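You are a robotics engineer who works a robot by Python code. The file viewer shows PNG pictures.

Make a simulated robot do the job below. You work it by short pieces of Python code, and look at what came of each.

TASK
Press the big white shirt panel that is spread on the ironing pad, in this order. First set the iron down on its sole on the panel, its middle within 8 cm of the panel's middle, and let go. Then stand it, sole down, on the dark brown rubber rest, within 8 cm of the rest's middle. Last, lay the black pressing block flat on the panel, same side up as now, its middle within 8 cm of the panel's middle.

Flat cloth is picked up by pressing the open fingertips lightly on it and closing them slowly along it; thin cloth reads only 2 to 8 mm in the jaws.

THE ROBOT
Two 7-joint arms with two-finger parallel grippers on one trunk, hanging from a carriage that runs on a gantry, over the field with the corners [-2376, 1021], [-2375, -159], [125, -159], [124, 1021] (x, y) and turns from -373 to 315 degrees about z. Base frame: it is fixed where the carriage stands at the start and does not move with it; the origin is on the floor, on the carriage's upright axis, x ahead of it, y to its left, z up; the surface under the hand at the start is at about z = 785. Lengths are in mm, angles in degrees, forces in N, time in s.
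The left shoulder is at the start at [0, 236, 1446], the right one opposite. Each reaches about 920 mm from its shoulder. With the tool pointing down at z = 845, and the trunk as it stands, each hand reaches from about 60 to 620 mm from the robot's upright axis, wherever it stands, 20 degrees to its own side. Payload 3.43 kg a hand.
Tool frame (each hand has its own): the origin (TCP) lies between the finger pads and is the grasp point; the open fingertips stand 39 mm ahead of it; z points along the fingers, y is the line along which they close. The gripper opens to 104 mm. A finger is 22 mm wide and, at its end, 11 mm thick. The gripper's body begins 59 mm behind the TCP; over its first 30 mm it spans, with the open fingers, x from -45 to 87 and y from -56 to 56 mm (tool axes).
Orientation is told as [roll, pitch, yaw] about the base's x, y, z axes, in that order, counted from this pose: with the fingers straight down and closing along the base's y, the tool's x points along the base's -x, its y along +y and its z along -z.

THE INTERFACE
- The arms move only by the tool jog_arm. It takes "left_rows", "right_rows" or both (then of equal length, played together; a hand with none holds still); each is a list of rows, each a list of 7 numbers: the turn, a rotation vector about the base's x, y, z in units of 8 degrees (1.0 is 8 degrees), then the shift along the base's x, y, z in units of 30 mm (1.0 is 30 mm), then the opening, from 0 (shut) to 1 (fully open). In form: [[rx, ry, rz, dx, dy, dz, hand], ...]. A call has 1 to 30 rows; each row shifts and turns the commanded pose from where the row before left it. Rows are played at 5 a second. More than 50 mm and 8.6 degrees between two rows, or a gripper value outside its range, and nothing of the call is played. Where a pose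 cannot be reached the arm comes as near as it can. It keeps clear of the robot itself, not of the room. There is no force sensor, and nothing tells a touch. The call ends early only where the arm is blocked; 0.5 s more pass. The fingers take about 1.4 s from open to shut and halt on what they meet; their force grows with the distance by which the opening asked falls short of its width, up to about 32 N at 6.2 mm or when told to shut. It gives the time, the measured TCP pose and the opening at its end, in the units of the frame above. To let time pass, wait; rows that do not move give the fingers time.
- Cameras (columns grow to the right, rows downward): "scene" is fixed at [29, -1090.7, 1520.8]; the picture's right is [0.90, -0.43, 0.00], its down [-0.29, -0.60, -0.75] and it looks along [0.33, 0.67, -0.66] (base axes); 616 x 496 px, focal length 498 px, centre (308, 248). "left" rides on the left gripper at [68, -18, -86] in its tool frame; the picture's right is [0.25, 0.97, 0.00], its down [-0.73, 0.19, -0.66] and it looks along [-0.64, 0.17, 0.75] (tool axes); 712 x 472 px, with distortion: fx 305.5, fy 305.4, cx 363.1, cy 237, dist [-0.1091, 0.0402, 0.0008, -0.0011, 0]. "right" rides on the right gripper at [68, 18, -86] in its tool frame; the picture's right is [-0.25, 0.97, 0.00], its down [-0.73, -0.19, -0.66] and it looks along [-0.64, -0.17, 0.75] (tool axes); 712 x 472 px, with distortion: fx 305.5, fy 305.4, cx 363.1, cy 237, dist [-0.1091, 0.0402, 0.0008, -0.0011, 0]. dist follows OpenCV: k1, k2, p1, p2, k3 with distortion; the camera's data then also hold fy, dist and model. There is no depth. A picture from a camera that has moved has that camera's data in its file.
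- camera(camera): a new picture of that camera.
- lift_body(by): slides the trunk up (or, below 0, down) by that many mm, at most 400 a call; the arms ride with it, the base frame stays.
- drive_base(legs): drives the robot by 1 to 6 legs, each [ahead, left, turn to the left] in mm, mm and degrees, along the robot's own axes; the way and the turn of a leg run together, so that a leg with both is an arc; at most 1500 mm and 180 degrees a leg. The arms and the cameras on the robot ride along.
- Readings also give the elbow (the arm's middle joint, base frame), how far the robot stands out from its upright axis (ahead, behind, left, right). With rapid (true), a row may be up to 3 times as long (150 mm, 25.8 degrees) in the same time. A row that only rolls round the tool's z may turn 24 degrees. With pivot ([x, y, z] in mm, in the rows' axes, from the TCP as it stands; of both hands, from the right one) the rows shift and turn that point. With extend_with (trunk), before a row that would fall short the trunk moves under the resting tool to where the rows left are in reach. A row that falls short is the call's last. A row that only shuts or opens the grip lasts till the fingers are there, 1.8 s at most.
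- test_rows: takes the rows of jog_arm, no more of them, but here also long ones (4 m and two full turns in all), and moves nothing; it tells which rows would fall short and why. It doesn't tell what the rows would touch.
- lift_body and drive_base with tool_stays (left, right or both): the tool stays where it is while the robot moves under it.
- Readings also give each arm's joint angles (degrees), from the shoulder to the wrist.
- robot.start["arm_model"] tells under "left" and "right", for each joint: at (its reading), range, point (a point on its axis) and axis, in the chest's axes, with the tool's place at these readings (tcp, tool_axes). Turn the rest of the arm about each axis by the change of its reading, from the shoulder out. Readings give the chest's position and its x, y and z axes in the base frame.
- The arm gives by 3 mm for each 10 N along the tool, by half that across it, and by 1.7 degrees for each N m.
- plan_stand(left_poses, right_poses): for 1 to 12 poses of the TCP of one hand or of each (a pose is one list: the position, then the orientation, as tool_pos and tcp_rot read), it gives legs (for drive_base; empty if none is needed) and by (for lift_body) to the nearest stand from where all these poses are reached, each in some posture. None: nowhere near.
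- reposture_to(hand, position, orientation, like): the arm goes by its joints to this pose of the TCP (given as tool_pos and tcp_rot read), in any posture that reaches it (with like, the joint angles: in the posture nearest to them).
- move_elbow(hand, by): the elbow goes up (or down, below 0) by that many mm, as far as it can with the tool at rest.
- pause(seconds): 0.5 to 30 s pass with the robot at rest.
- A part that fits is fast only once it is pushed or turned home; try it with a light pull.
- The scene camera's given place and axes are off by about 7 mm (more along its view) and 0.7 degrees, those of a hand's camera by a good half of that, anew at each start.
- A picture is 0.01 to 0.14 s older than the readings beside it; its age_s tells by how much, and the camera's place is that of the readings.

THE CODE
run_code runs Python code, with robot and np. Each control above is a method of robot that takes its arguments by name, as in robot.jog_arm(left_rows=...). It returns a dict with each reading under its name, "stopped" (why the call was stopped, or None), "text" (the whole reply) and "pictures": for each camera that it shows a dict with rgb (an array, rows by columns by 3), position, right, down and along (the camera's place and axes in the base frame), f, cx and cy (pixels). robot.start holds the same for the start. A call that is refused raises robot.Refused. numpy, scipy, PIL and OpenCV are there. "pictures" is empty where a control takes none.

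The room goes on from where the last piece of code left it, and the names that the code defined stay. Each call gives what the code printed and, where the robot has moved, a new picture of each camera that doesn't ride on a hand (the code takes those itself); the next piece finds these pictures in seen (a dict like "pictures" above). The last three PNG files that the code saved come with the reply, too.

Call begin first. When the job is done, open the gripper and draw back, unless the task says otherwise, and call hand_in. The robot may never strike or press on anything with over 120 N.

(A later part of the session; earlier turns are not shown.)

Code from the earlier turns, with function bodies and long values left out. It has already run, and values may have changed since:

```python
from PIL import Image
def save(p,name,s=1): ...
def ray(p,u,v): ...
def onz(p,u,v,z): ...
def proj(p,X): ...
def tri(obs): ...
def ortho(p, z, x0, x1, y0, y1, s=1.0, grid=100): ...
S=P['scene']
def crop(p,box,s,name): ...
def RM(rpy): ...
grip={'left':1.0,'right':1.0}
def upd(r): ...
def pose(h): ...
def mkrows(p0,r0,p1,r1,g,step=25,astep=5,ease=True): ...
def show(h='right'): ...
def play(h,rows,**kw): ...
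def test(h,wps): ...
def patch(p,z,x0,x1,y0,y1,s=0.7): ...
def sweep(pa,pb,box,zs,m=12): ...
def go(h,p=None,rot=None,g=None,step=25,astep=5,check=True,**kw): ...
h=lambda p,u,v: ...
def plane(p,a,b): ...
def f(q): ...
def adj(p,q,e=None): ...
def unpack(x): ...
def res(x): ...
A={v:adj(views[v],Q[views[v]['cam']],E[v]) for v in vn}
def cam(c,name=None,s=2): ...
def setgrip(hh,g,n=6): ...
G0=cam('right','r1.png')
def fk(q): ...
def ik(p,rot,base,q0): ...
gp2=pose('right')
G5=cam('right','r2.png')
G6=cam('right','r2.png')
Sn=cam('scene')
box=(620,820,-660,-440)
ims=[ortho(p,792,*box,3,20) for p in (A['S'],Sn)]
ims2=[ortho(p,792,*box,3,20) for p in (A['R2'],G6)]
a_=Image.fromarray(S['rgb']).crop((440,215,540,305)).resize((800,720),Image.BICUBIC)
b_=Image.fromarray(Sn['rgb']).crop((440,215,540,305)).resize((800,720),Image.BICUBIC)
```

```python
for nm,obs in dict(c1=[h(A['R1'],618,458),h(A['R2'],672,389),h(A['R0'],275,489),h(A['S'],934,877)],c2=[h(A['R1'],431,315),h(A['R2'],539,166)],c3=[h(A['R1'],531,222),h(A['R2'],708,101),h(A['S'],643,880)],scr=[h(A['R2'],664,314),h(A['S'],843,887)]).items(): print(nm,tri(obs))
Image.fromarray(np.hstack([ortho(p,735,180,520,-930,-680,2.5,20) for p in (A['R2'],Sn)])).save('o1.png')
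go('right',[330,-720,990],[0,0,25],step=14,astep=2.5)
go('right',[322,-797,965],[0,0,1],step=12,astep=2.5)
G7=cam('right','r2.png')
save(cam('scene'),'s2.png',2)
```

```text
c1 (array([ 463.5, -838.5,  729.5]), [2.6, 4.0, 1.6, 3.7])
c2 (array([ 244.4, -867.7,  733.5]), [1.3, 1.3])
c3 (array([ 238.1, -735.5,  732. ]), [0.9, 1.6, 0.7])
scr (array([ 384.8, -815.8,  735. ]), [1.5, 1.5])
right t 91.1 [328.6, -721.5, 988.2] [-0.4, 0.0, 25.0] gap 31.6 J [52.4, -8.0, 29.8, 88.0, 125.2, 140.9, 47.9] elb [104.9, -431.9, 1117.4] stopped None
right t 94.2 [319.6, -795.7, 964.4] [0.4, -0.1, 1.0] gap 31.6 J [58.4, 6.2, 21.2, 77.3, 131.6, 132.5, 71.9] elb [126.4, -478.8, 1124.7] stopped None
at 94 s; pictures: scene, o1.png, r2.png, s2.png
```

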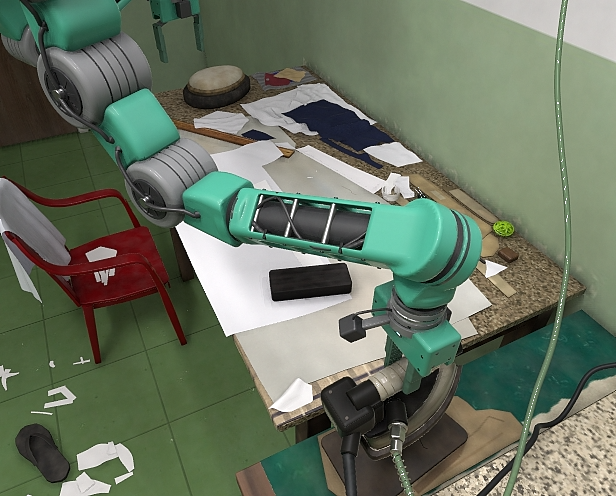

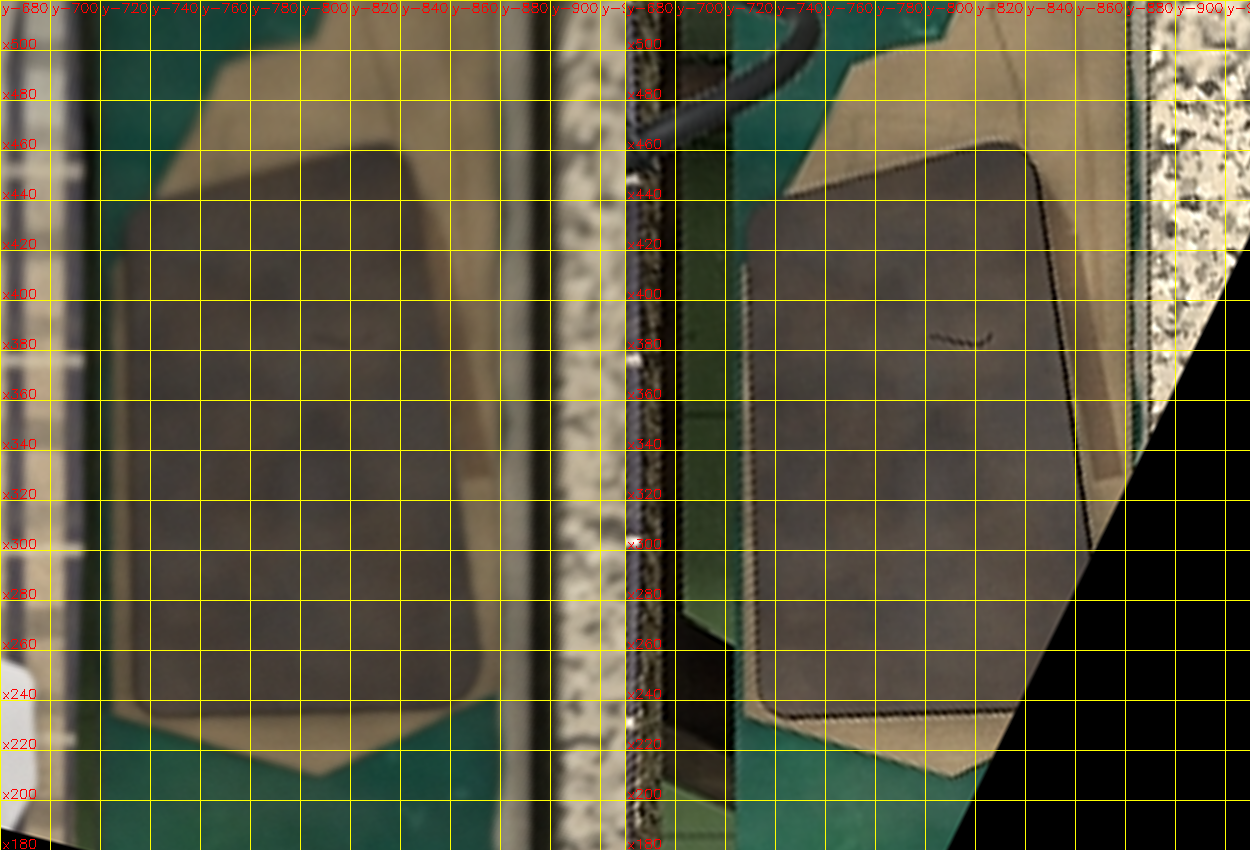

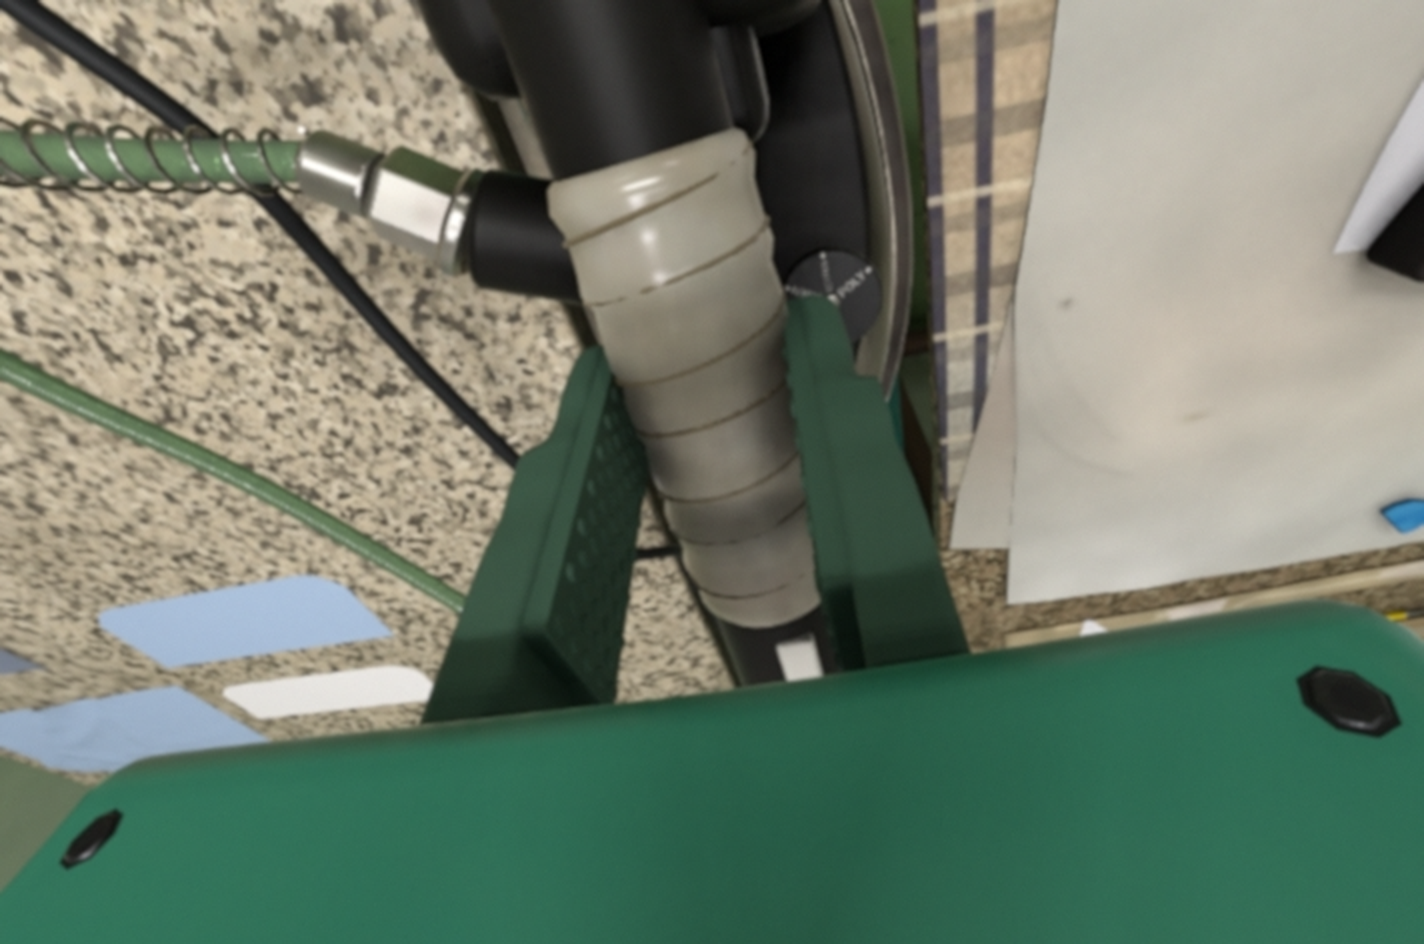

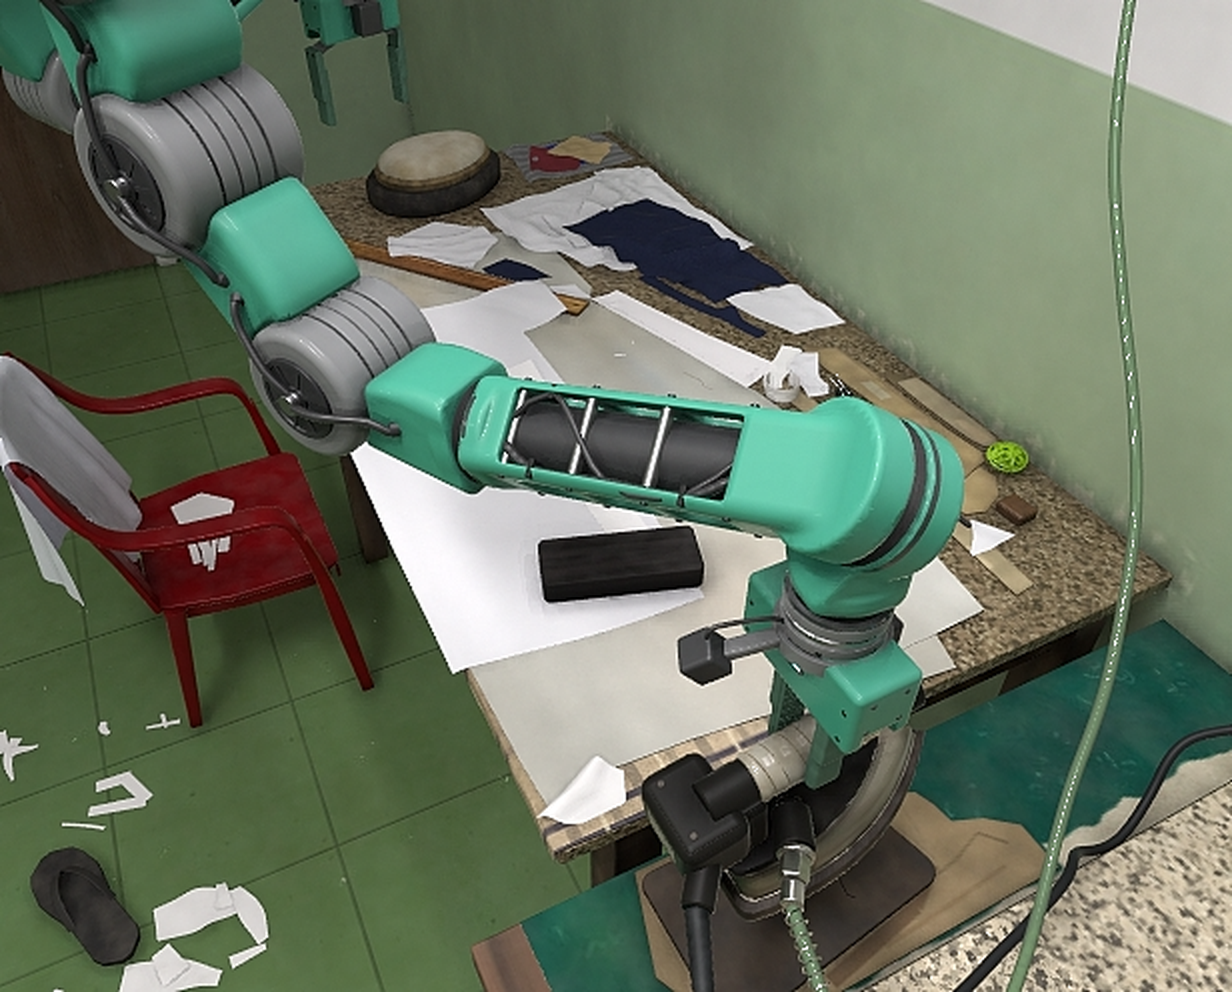

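```python
go('right',[324,-798,920],[0,0,2],step=8)
go('right',[324,-798,880],[0,0,2],step=6)
G8=cam('right','r2.png')
crop(cam('scene'),(280,330,520,496),5,'c1.png')
```

```text
right t 97.1 [326.5, -799.2, 921.9] [-0.5, 0.2, 1.6] gap 31.6 J [57.8, 8.3, 16.3, 74.2, 137.6, 121.8, 78.5] elb [125.4, -479.1, 1119.1] stopped None
right t 99.6 [323.5, -797.5, 880.1] [0.3, -0.1, 2.2] gap 31.6 J [58.4, 10.0, 12.5, 70.3, 142.9, 113.7, 82.0] elb [125.2, -478.7, 1118.1] stopped None
at 100 s; pictures: scene, r2.png, c1.png
```

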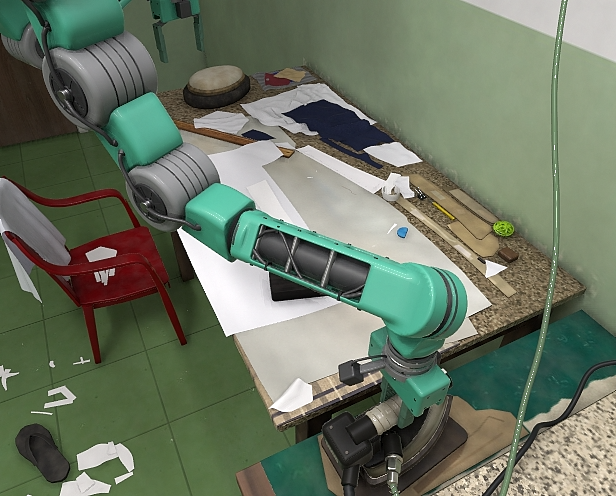

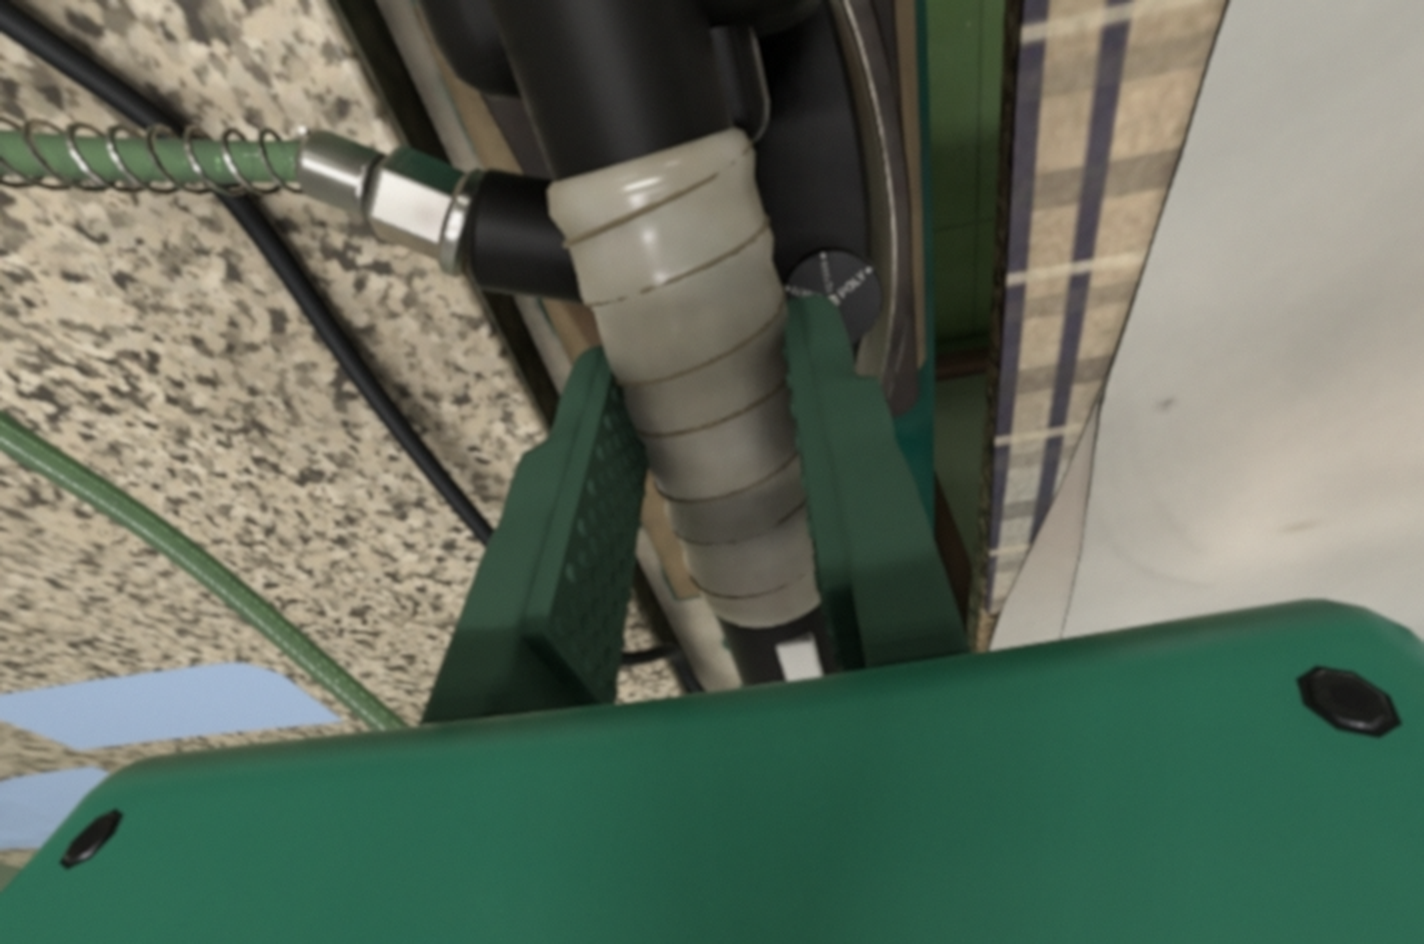

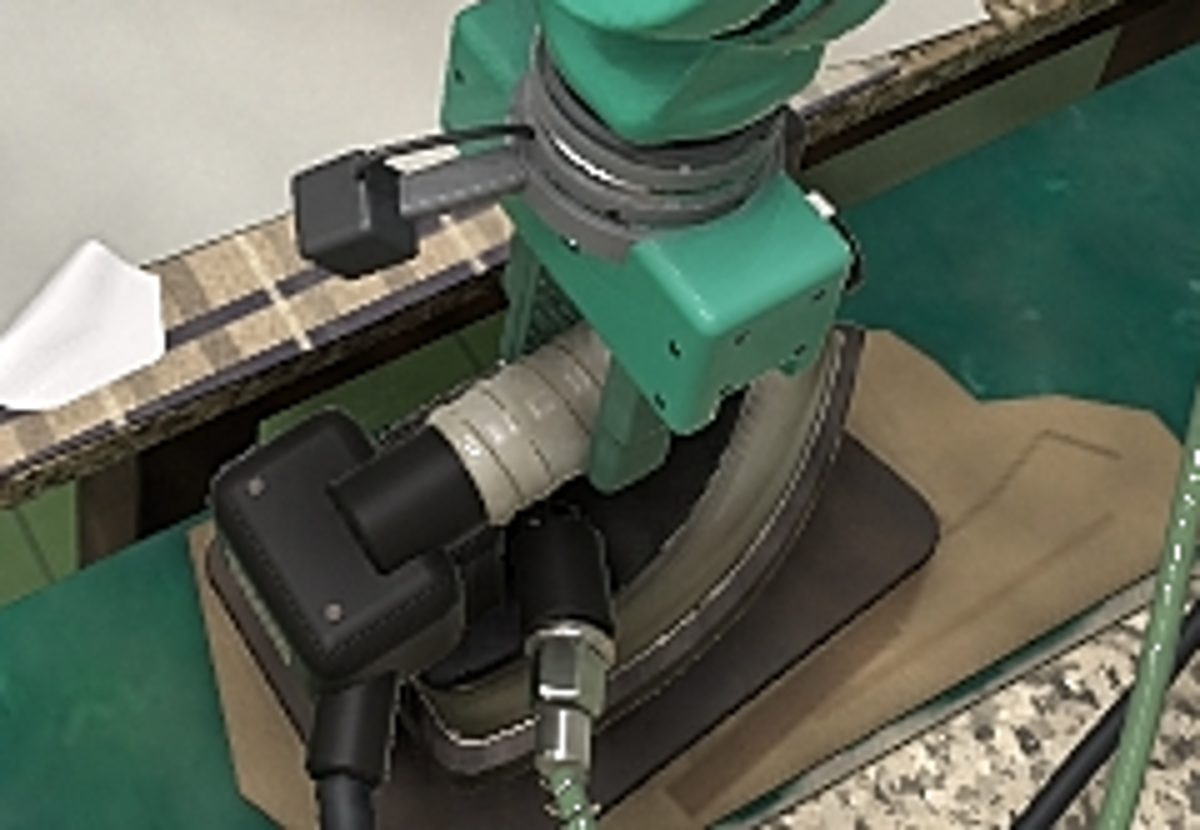

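```python
play('right',[[0,0,0,0,-1/30,-3/30,0]]*3);show()
strip=[G8['rgb'][40:240,200:470]]
for i in range(3):
    play('right',[[0,0,0,0,0,-2/30,0]]*2);show()
    strip.append(cam('right')['rgb'][40:240,200:470])
strip+= [G0['rgb'][40:240,200:470],G5['rgb'][40:240,200:470]]
Image.fromarray(np.vstack([np.hstack(strip[:3]),np.hstack(strip[3:])])).resize((1620,800),Image.BICUBIC).save('r2.png')
crop(cam('scene'),(280,330,520,496),5,'c1.png')
```

```text
right t 100.6 [325.8, -801.6, 872.9] [0.4, 0.0, 2.0] gap 31.6 J [58.4, 11.3, 11.7, 68.7, 143.4, 112.3, 83.1] elb [127.7, -483.6, 1116.2] stopped None
right t 101.3 [327.3, -801.4, 873.8] [0.4, -0.1, 1.9] gap 31.6 J [58.3, 11.6, 11.5, 68.3, 143.7, 111.9, 83.4] elb [128.4, -484.3, 1120.8] stopped None
right t 102.1 [330.1, -803.6, 872.8] [0.0, -0.2, 1.9] gap 31.6 J [58.1, 11.7, 11.3, 68.2, 143.9, 111.2, 83.9] elb [128.4, -484.3, 1120.8] stopped None
right t 102.9 [330.4, -803.3, 870.1] [-0.2, -0.3, 2.0] gap 31.6 J [58.0, 11.7, 11.2, 68.2, 144.3, 110.5, 84.2] elb [130.5, -485.3, 1119.2] stopped None
at 103 s; pictures: scene, r2.png, c1.png
```

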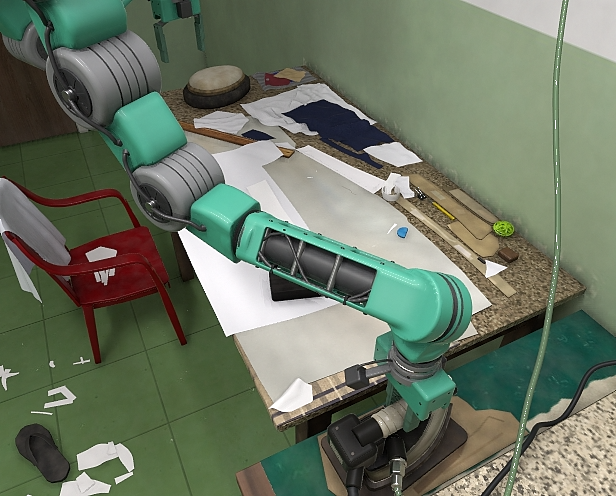

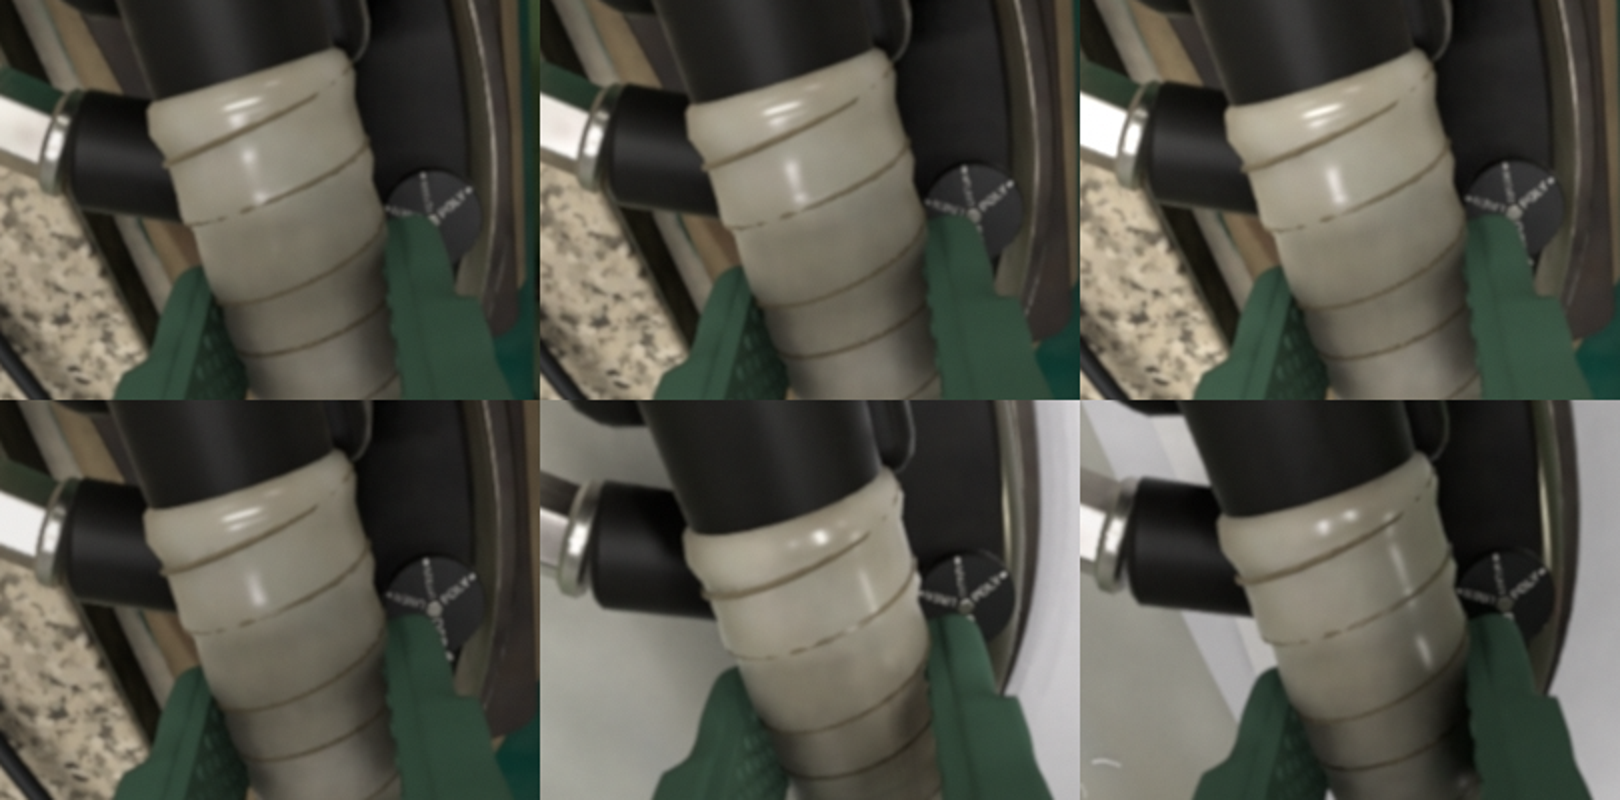

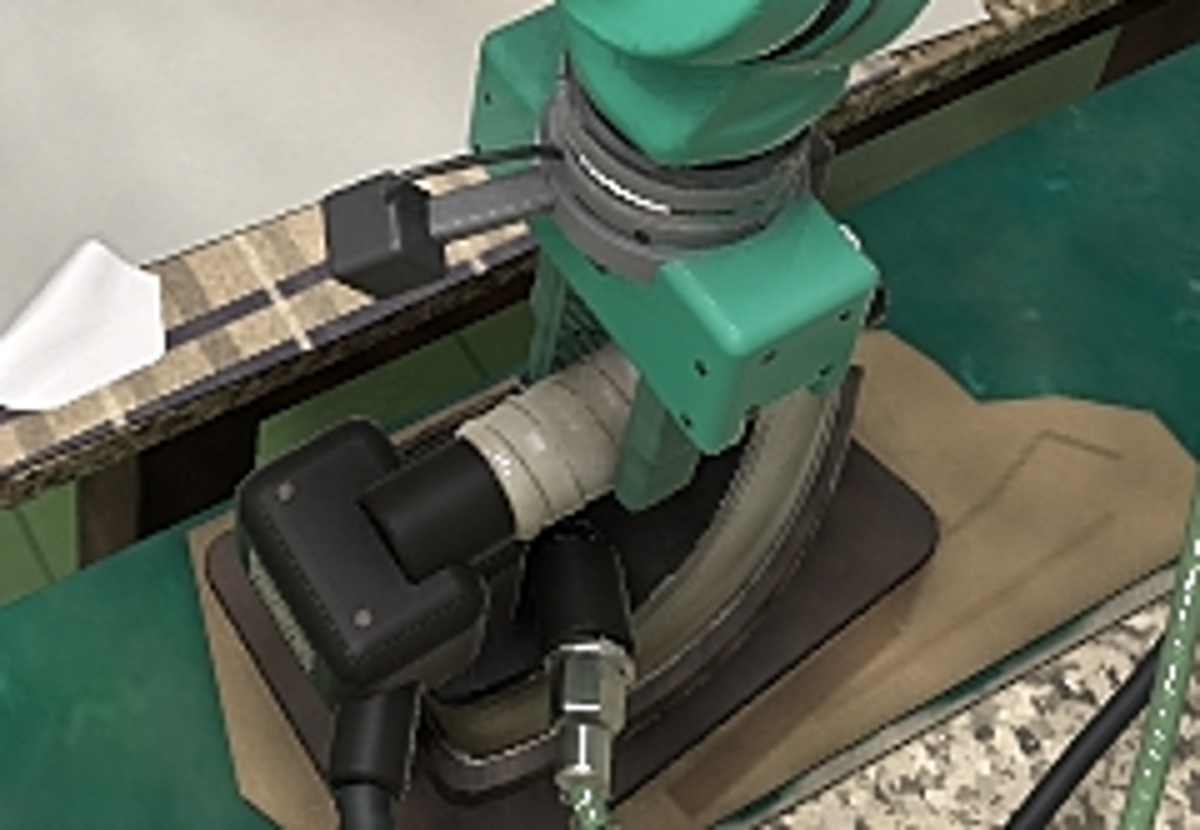

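```python
strip=[cam('right')['rgb'][40:340,200:470]]
for i in range(2):
    play('right',[[0,0,0,1.2/30,-0.5/30,-1.7/30,0]]*2);show()
    strip.append(cam('right')['rgb'][40:340,200:470])
strip+= [G0['rgb'][40:340,200:470]]
Image.fromarray(np.hstack(strip)).resize((2160,600),Image.BICUBIC).save('r2.png')
Sn=cam('scene')
crop(Sn,(280,330,520,496),5,'c1.png')
```

```text
right t 103.8 [335.0, -803.6, 868.1] [-0.3, -0.3, 1.9] gap 31.6 J [57.7, 12.3, 10.8, 67.5, 144.5, 109.7, 84.9] elb [131.9, -484.9, 1118.9] stopped None
right t 104.5 [337.0, -803.5, 866.3] [-0.1, -0.3, 1.8] gap 31.6 J [57.6, 13.0, 10.4, 66.6, 145.0, 109.1, 85.5] elb [132.9, -485.2, 1116.9] stopped None
at 105 s; pictures: scene, c1.png
```

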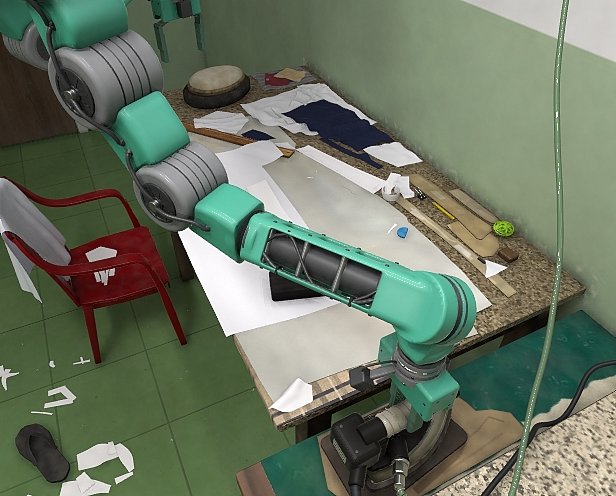

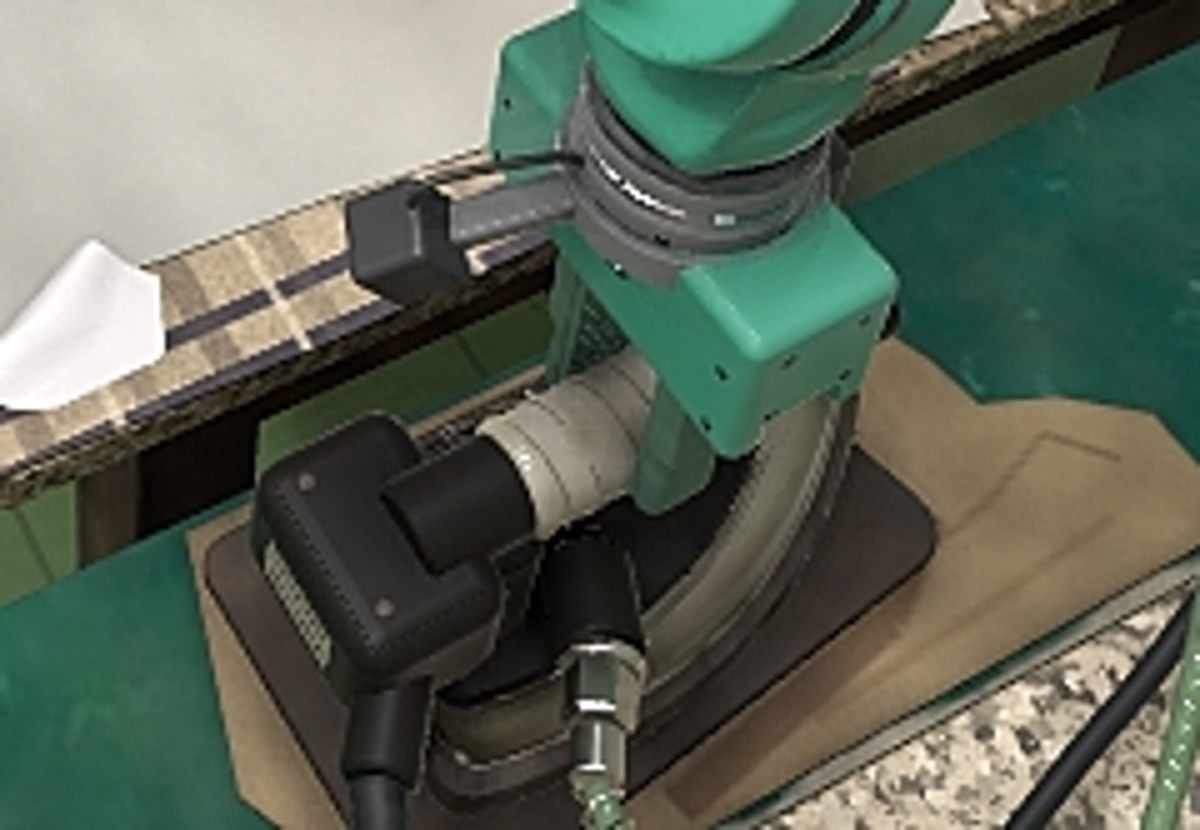

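```python
G9=cam('right','r3.png')
st=[p['rgb'][40:340,200:470] for p in (G8,G9,G0)]
Image.fromarray(np.hstack(st)).resize((1620,600),Image.BICUBIC).save('r4.png')
# screws on the housing: scene rays cut with their level height above a rest at z=734
for u,v in [(307,482),(384,608)]:
    print(onz(Sn,280+u/5-0.5,330+v/5-0.5,734+114), onz(Sn,280+u/5-0.5,330+v/5-0.5,734+120))
```

```text
[ 242.7 -781.1  848. ] [ 240.8 -783.9  854. ]
[ 243.5 -823.7  848. ] [ 241.6 -826.1  854. ]
at 105 s; pictures: r3.png, r4.png
```

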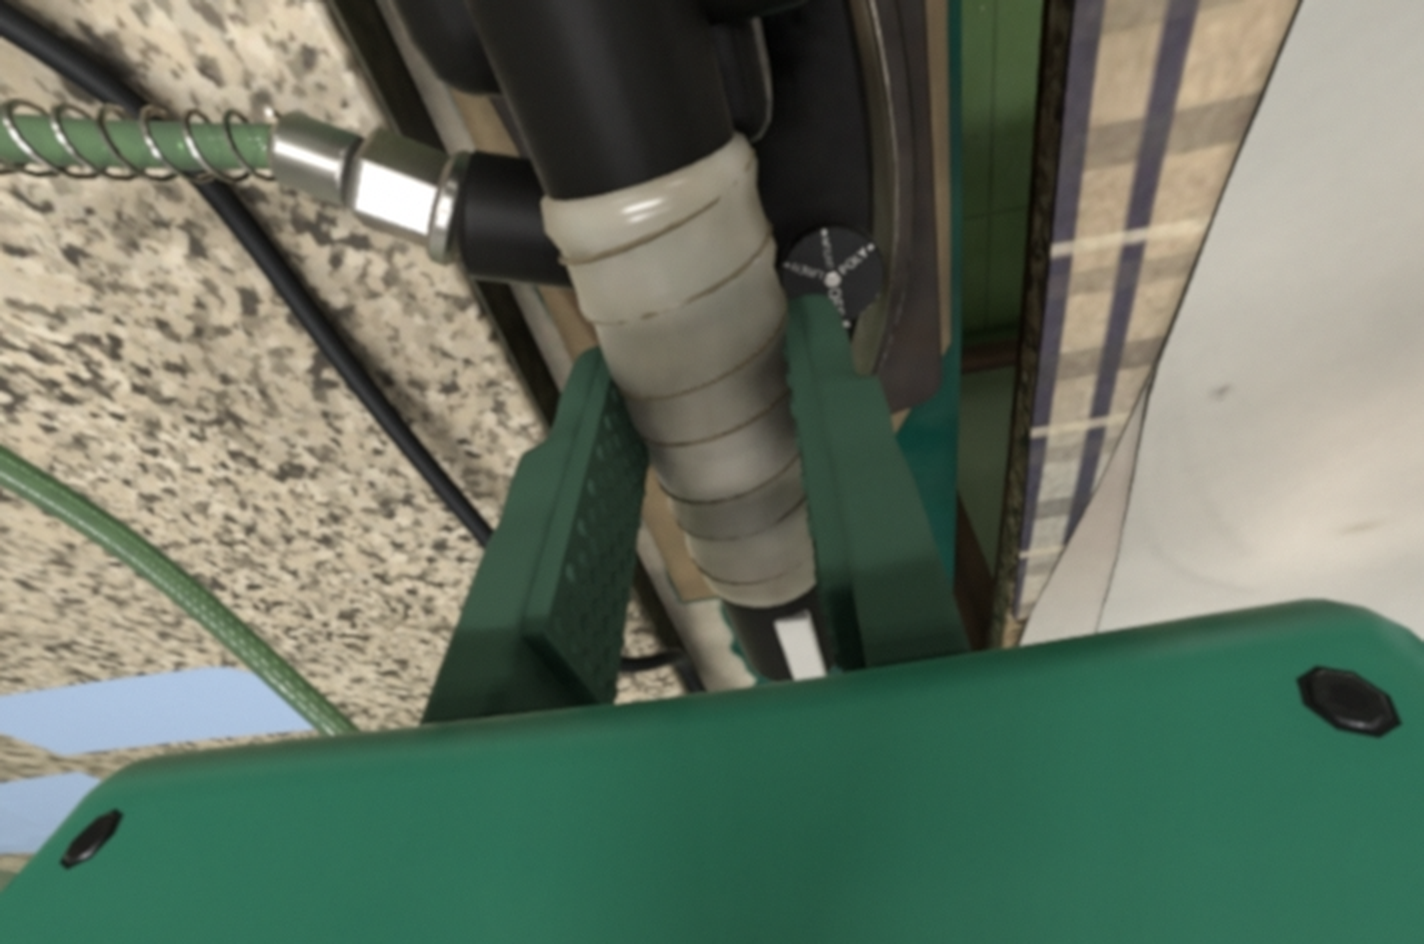

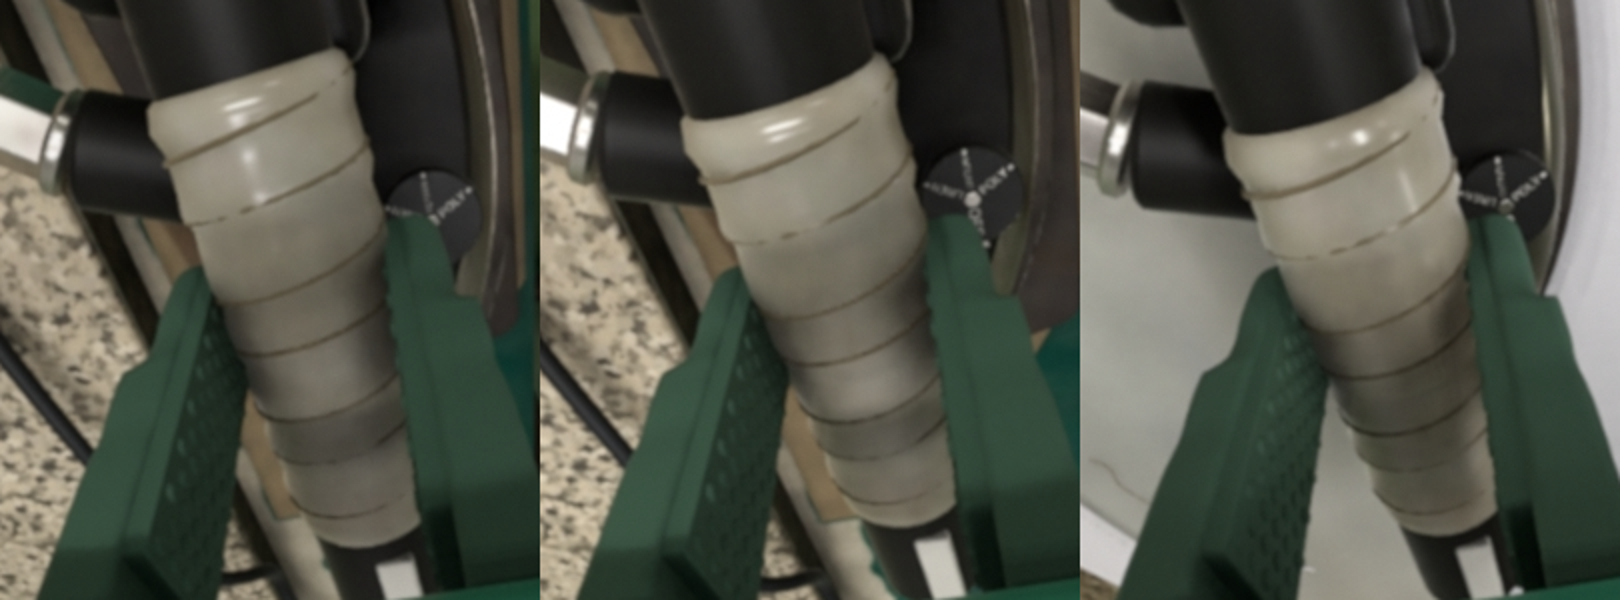

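```python
play('right',[[0,0,0,0,1.5/30,-0.3/30,0]]*3);show()
grip['right']=0.22
setgrip('right',0.33,6)
setgrip('right',0.8,6)
G10=cam('right','r3.png')
p,r=pose('right')
go('right',[p[0],p[1],1000],r,step=14)
G11=cam('right','r4.png')
Sn=cam('scene')
crop(Sn,(280,330,520,496),5,'c1.png')
```

```text
right t 105.4 [336.9, -801.6, 865.3] [-0.9, -0.5, 2.3] gap 31.6 J [57.4, 11.9, 10.6, 67.7, 145.2, 108.3, 85.6] elb [130.5, -480.1, 1115.7] stopped None
right t 108.2 [328.7, -798.7, 850.1] [0.0, -0.1, 2.3] gap 34.7 J [57.8, 11.8, 9.8, 66.8, 146.0, 107.1, 85.8] elb [131.6, -481.7, 1113.3] stopped None
right t 111.4 [327.2, -797.5, 850.4] [0.5, -0.1, 2.6] gap 83.4 J [57.9, 12.2, 9.7, 66.2, 146.1, 107.4, 85.3] elb [128.2, -483.0, 1114.7] stopped None
right t 114.5 [330.4, -798.9, 1000.5] [0.5, -0.1, 2.6] gap 83.4 J [57.8, 6.6, 25.4, 76.5, 126.4, 140.0, 65.8] elb [131.6, -488.7, 1132.6] stopped None
at 115 s; pictures: scene, r3.png, r4.png, c1.png
```

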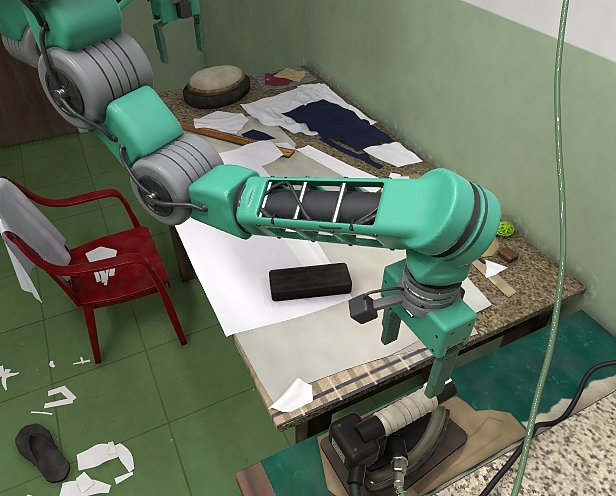

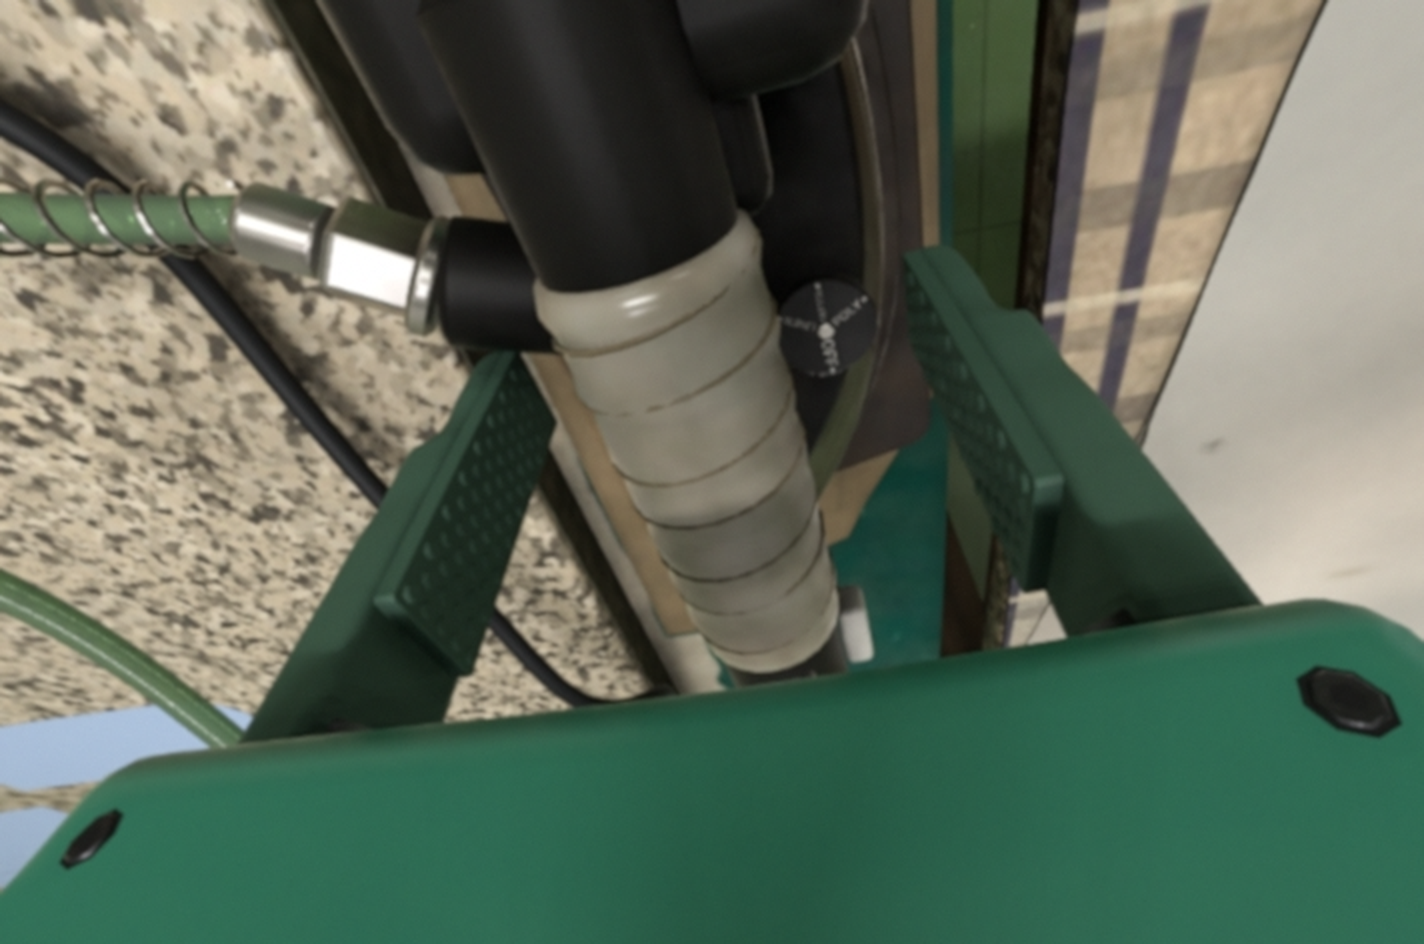

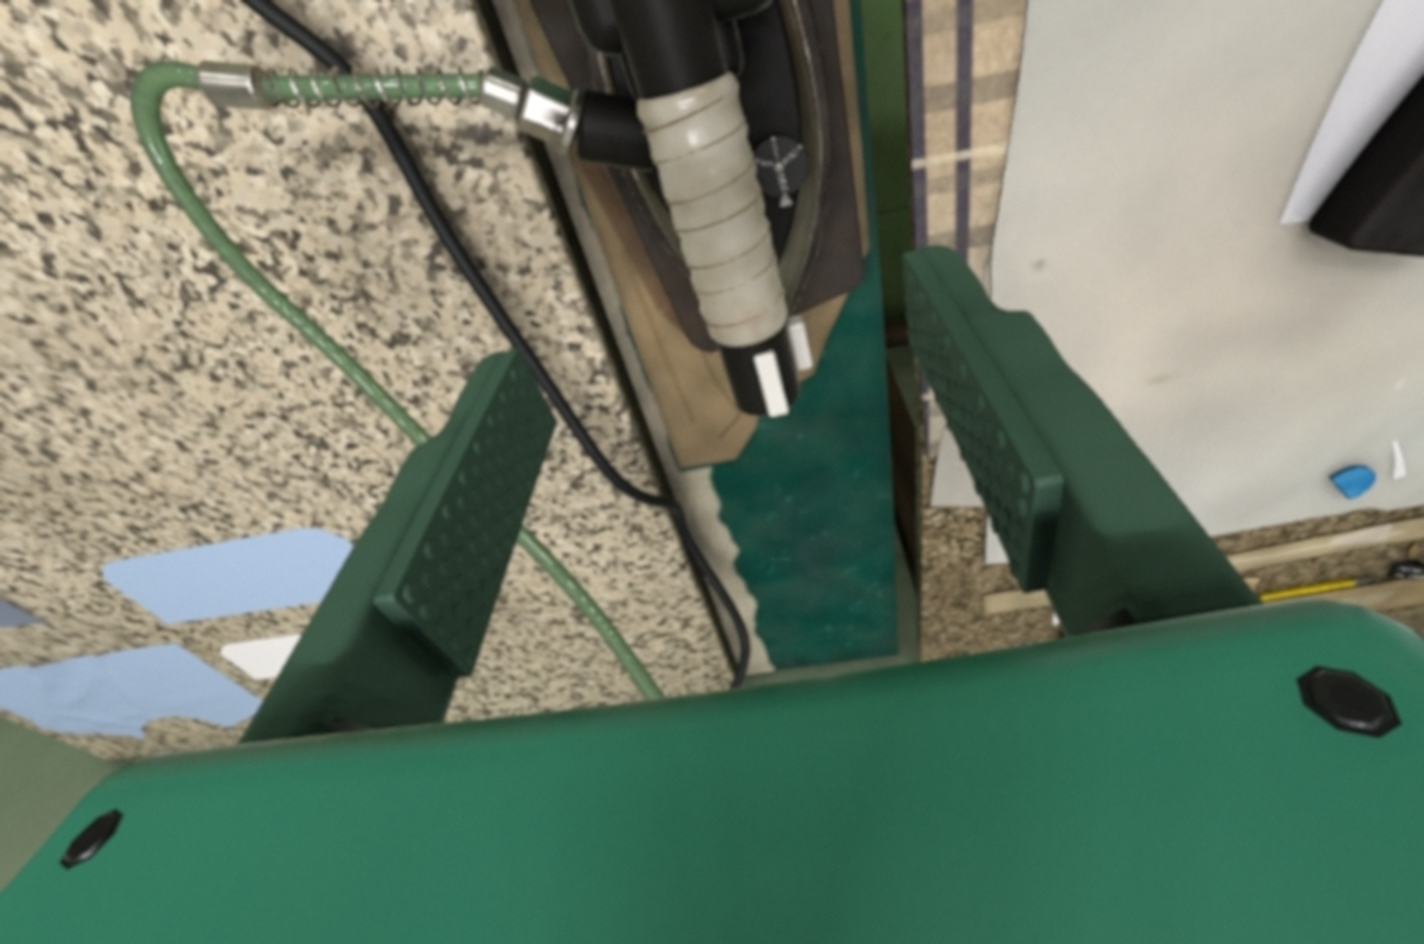

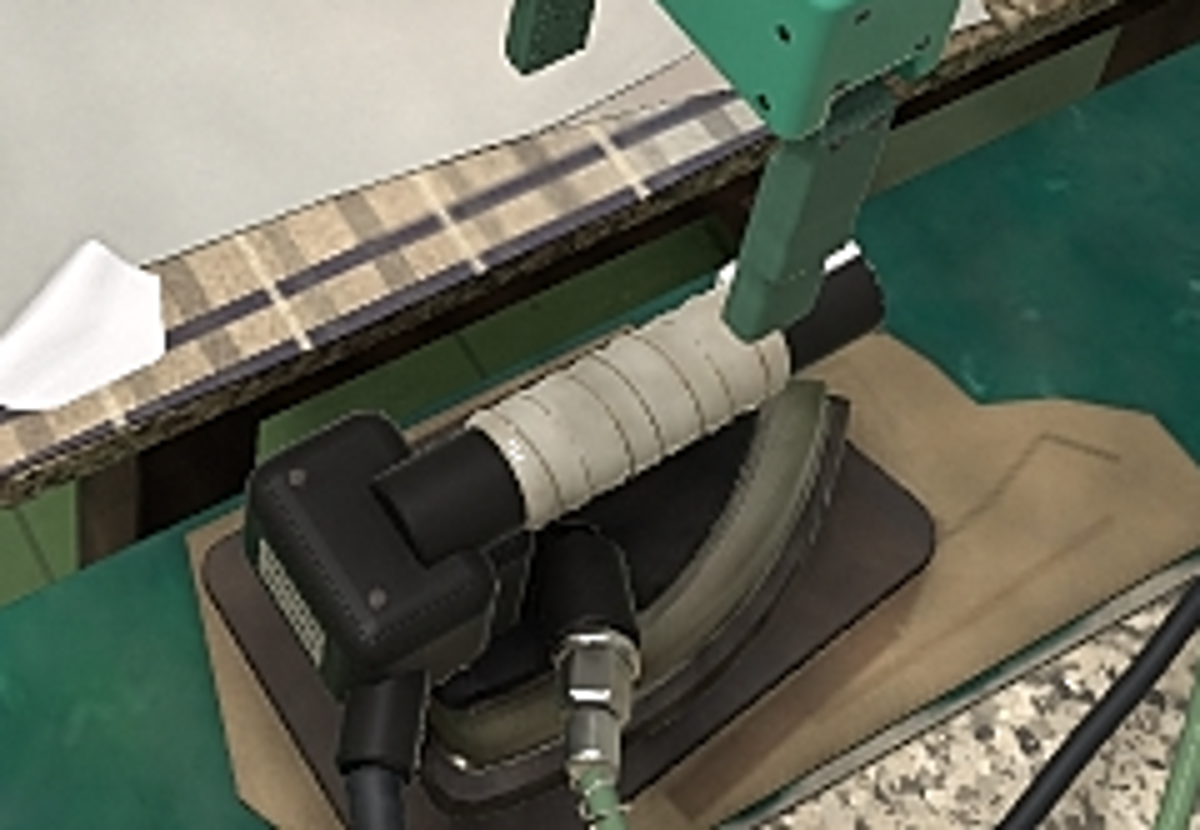

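```python
print('dial',tri([h(G10,826,330),h(G11,780,165)]))
print('ws',tri([h(G11,764,353),(Sn,280+826/5,330+263/5)]))
print('heel corner',onz(Sn,280+475/5,330+812/5,735),'tip',onz(Sn,280+850/5,330+398/5,752))
go('right',[300,-600,1010],[0,0,-10],g=1.0,step=25)
B1=cam('right','r1.png')
go('right',[290,-440,960],[0,0,-18],step=25)
B2=cam('right','r2.png')
Sn=cam('scene')
Image.fromarray(np.hstack([ortho(p,822,240,470,-540,-360,3,20) for p in (B1,B2,A['S'])])).save('o1.png')
```

```text
dial (array([ 336.6, -773.1,  805.3]), [0.3, 0.3])
ws (array([ 410. , -794.7,  855. ]), [9.7, 9.7])
heel corner [ 271.8 -848.6  735. ] tip [ 455.4 -793.6  752. ]
right t 117.4 [298.1, -597.0, 1010.7] [-0.5, -0.1, -10.1] gap 103.4 J [43.0, -27.5, 29.2, 112.5, 117.3, 150.6, 84.6] elb [35.7, -351.3, 1103.9] stopped None
right t 119.8 [291.1, -442.7, 960.7] [0.3, 0.0, -17.9] gap 103.4 J [17.1, -37.5, 12.2, 129.6, 132.5, 131.2, 133.0] elb [-66.9, -332.9, 1119.5] stopped None
at 120 s; pictures: scene, r1.png, r2.png, o1.png
```

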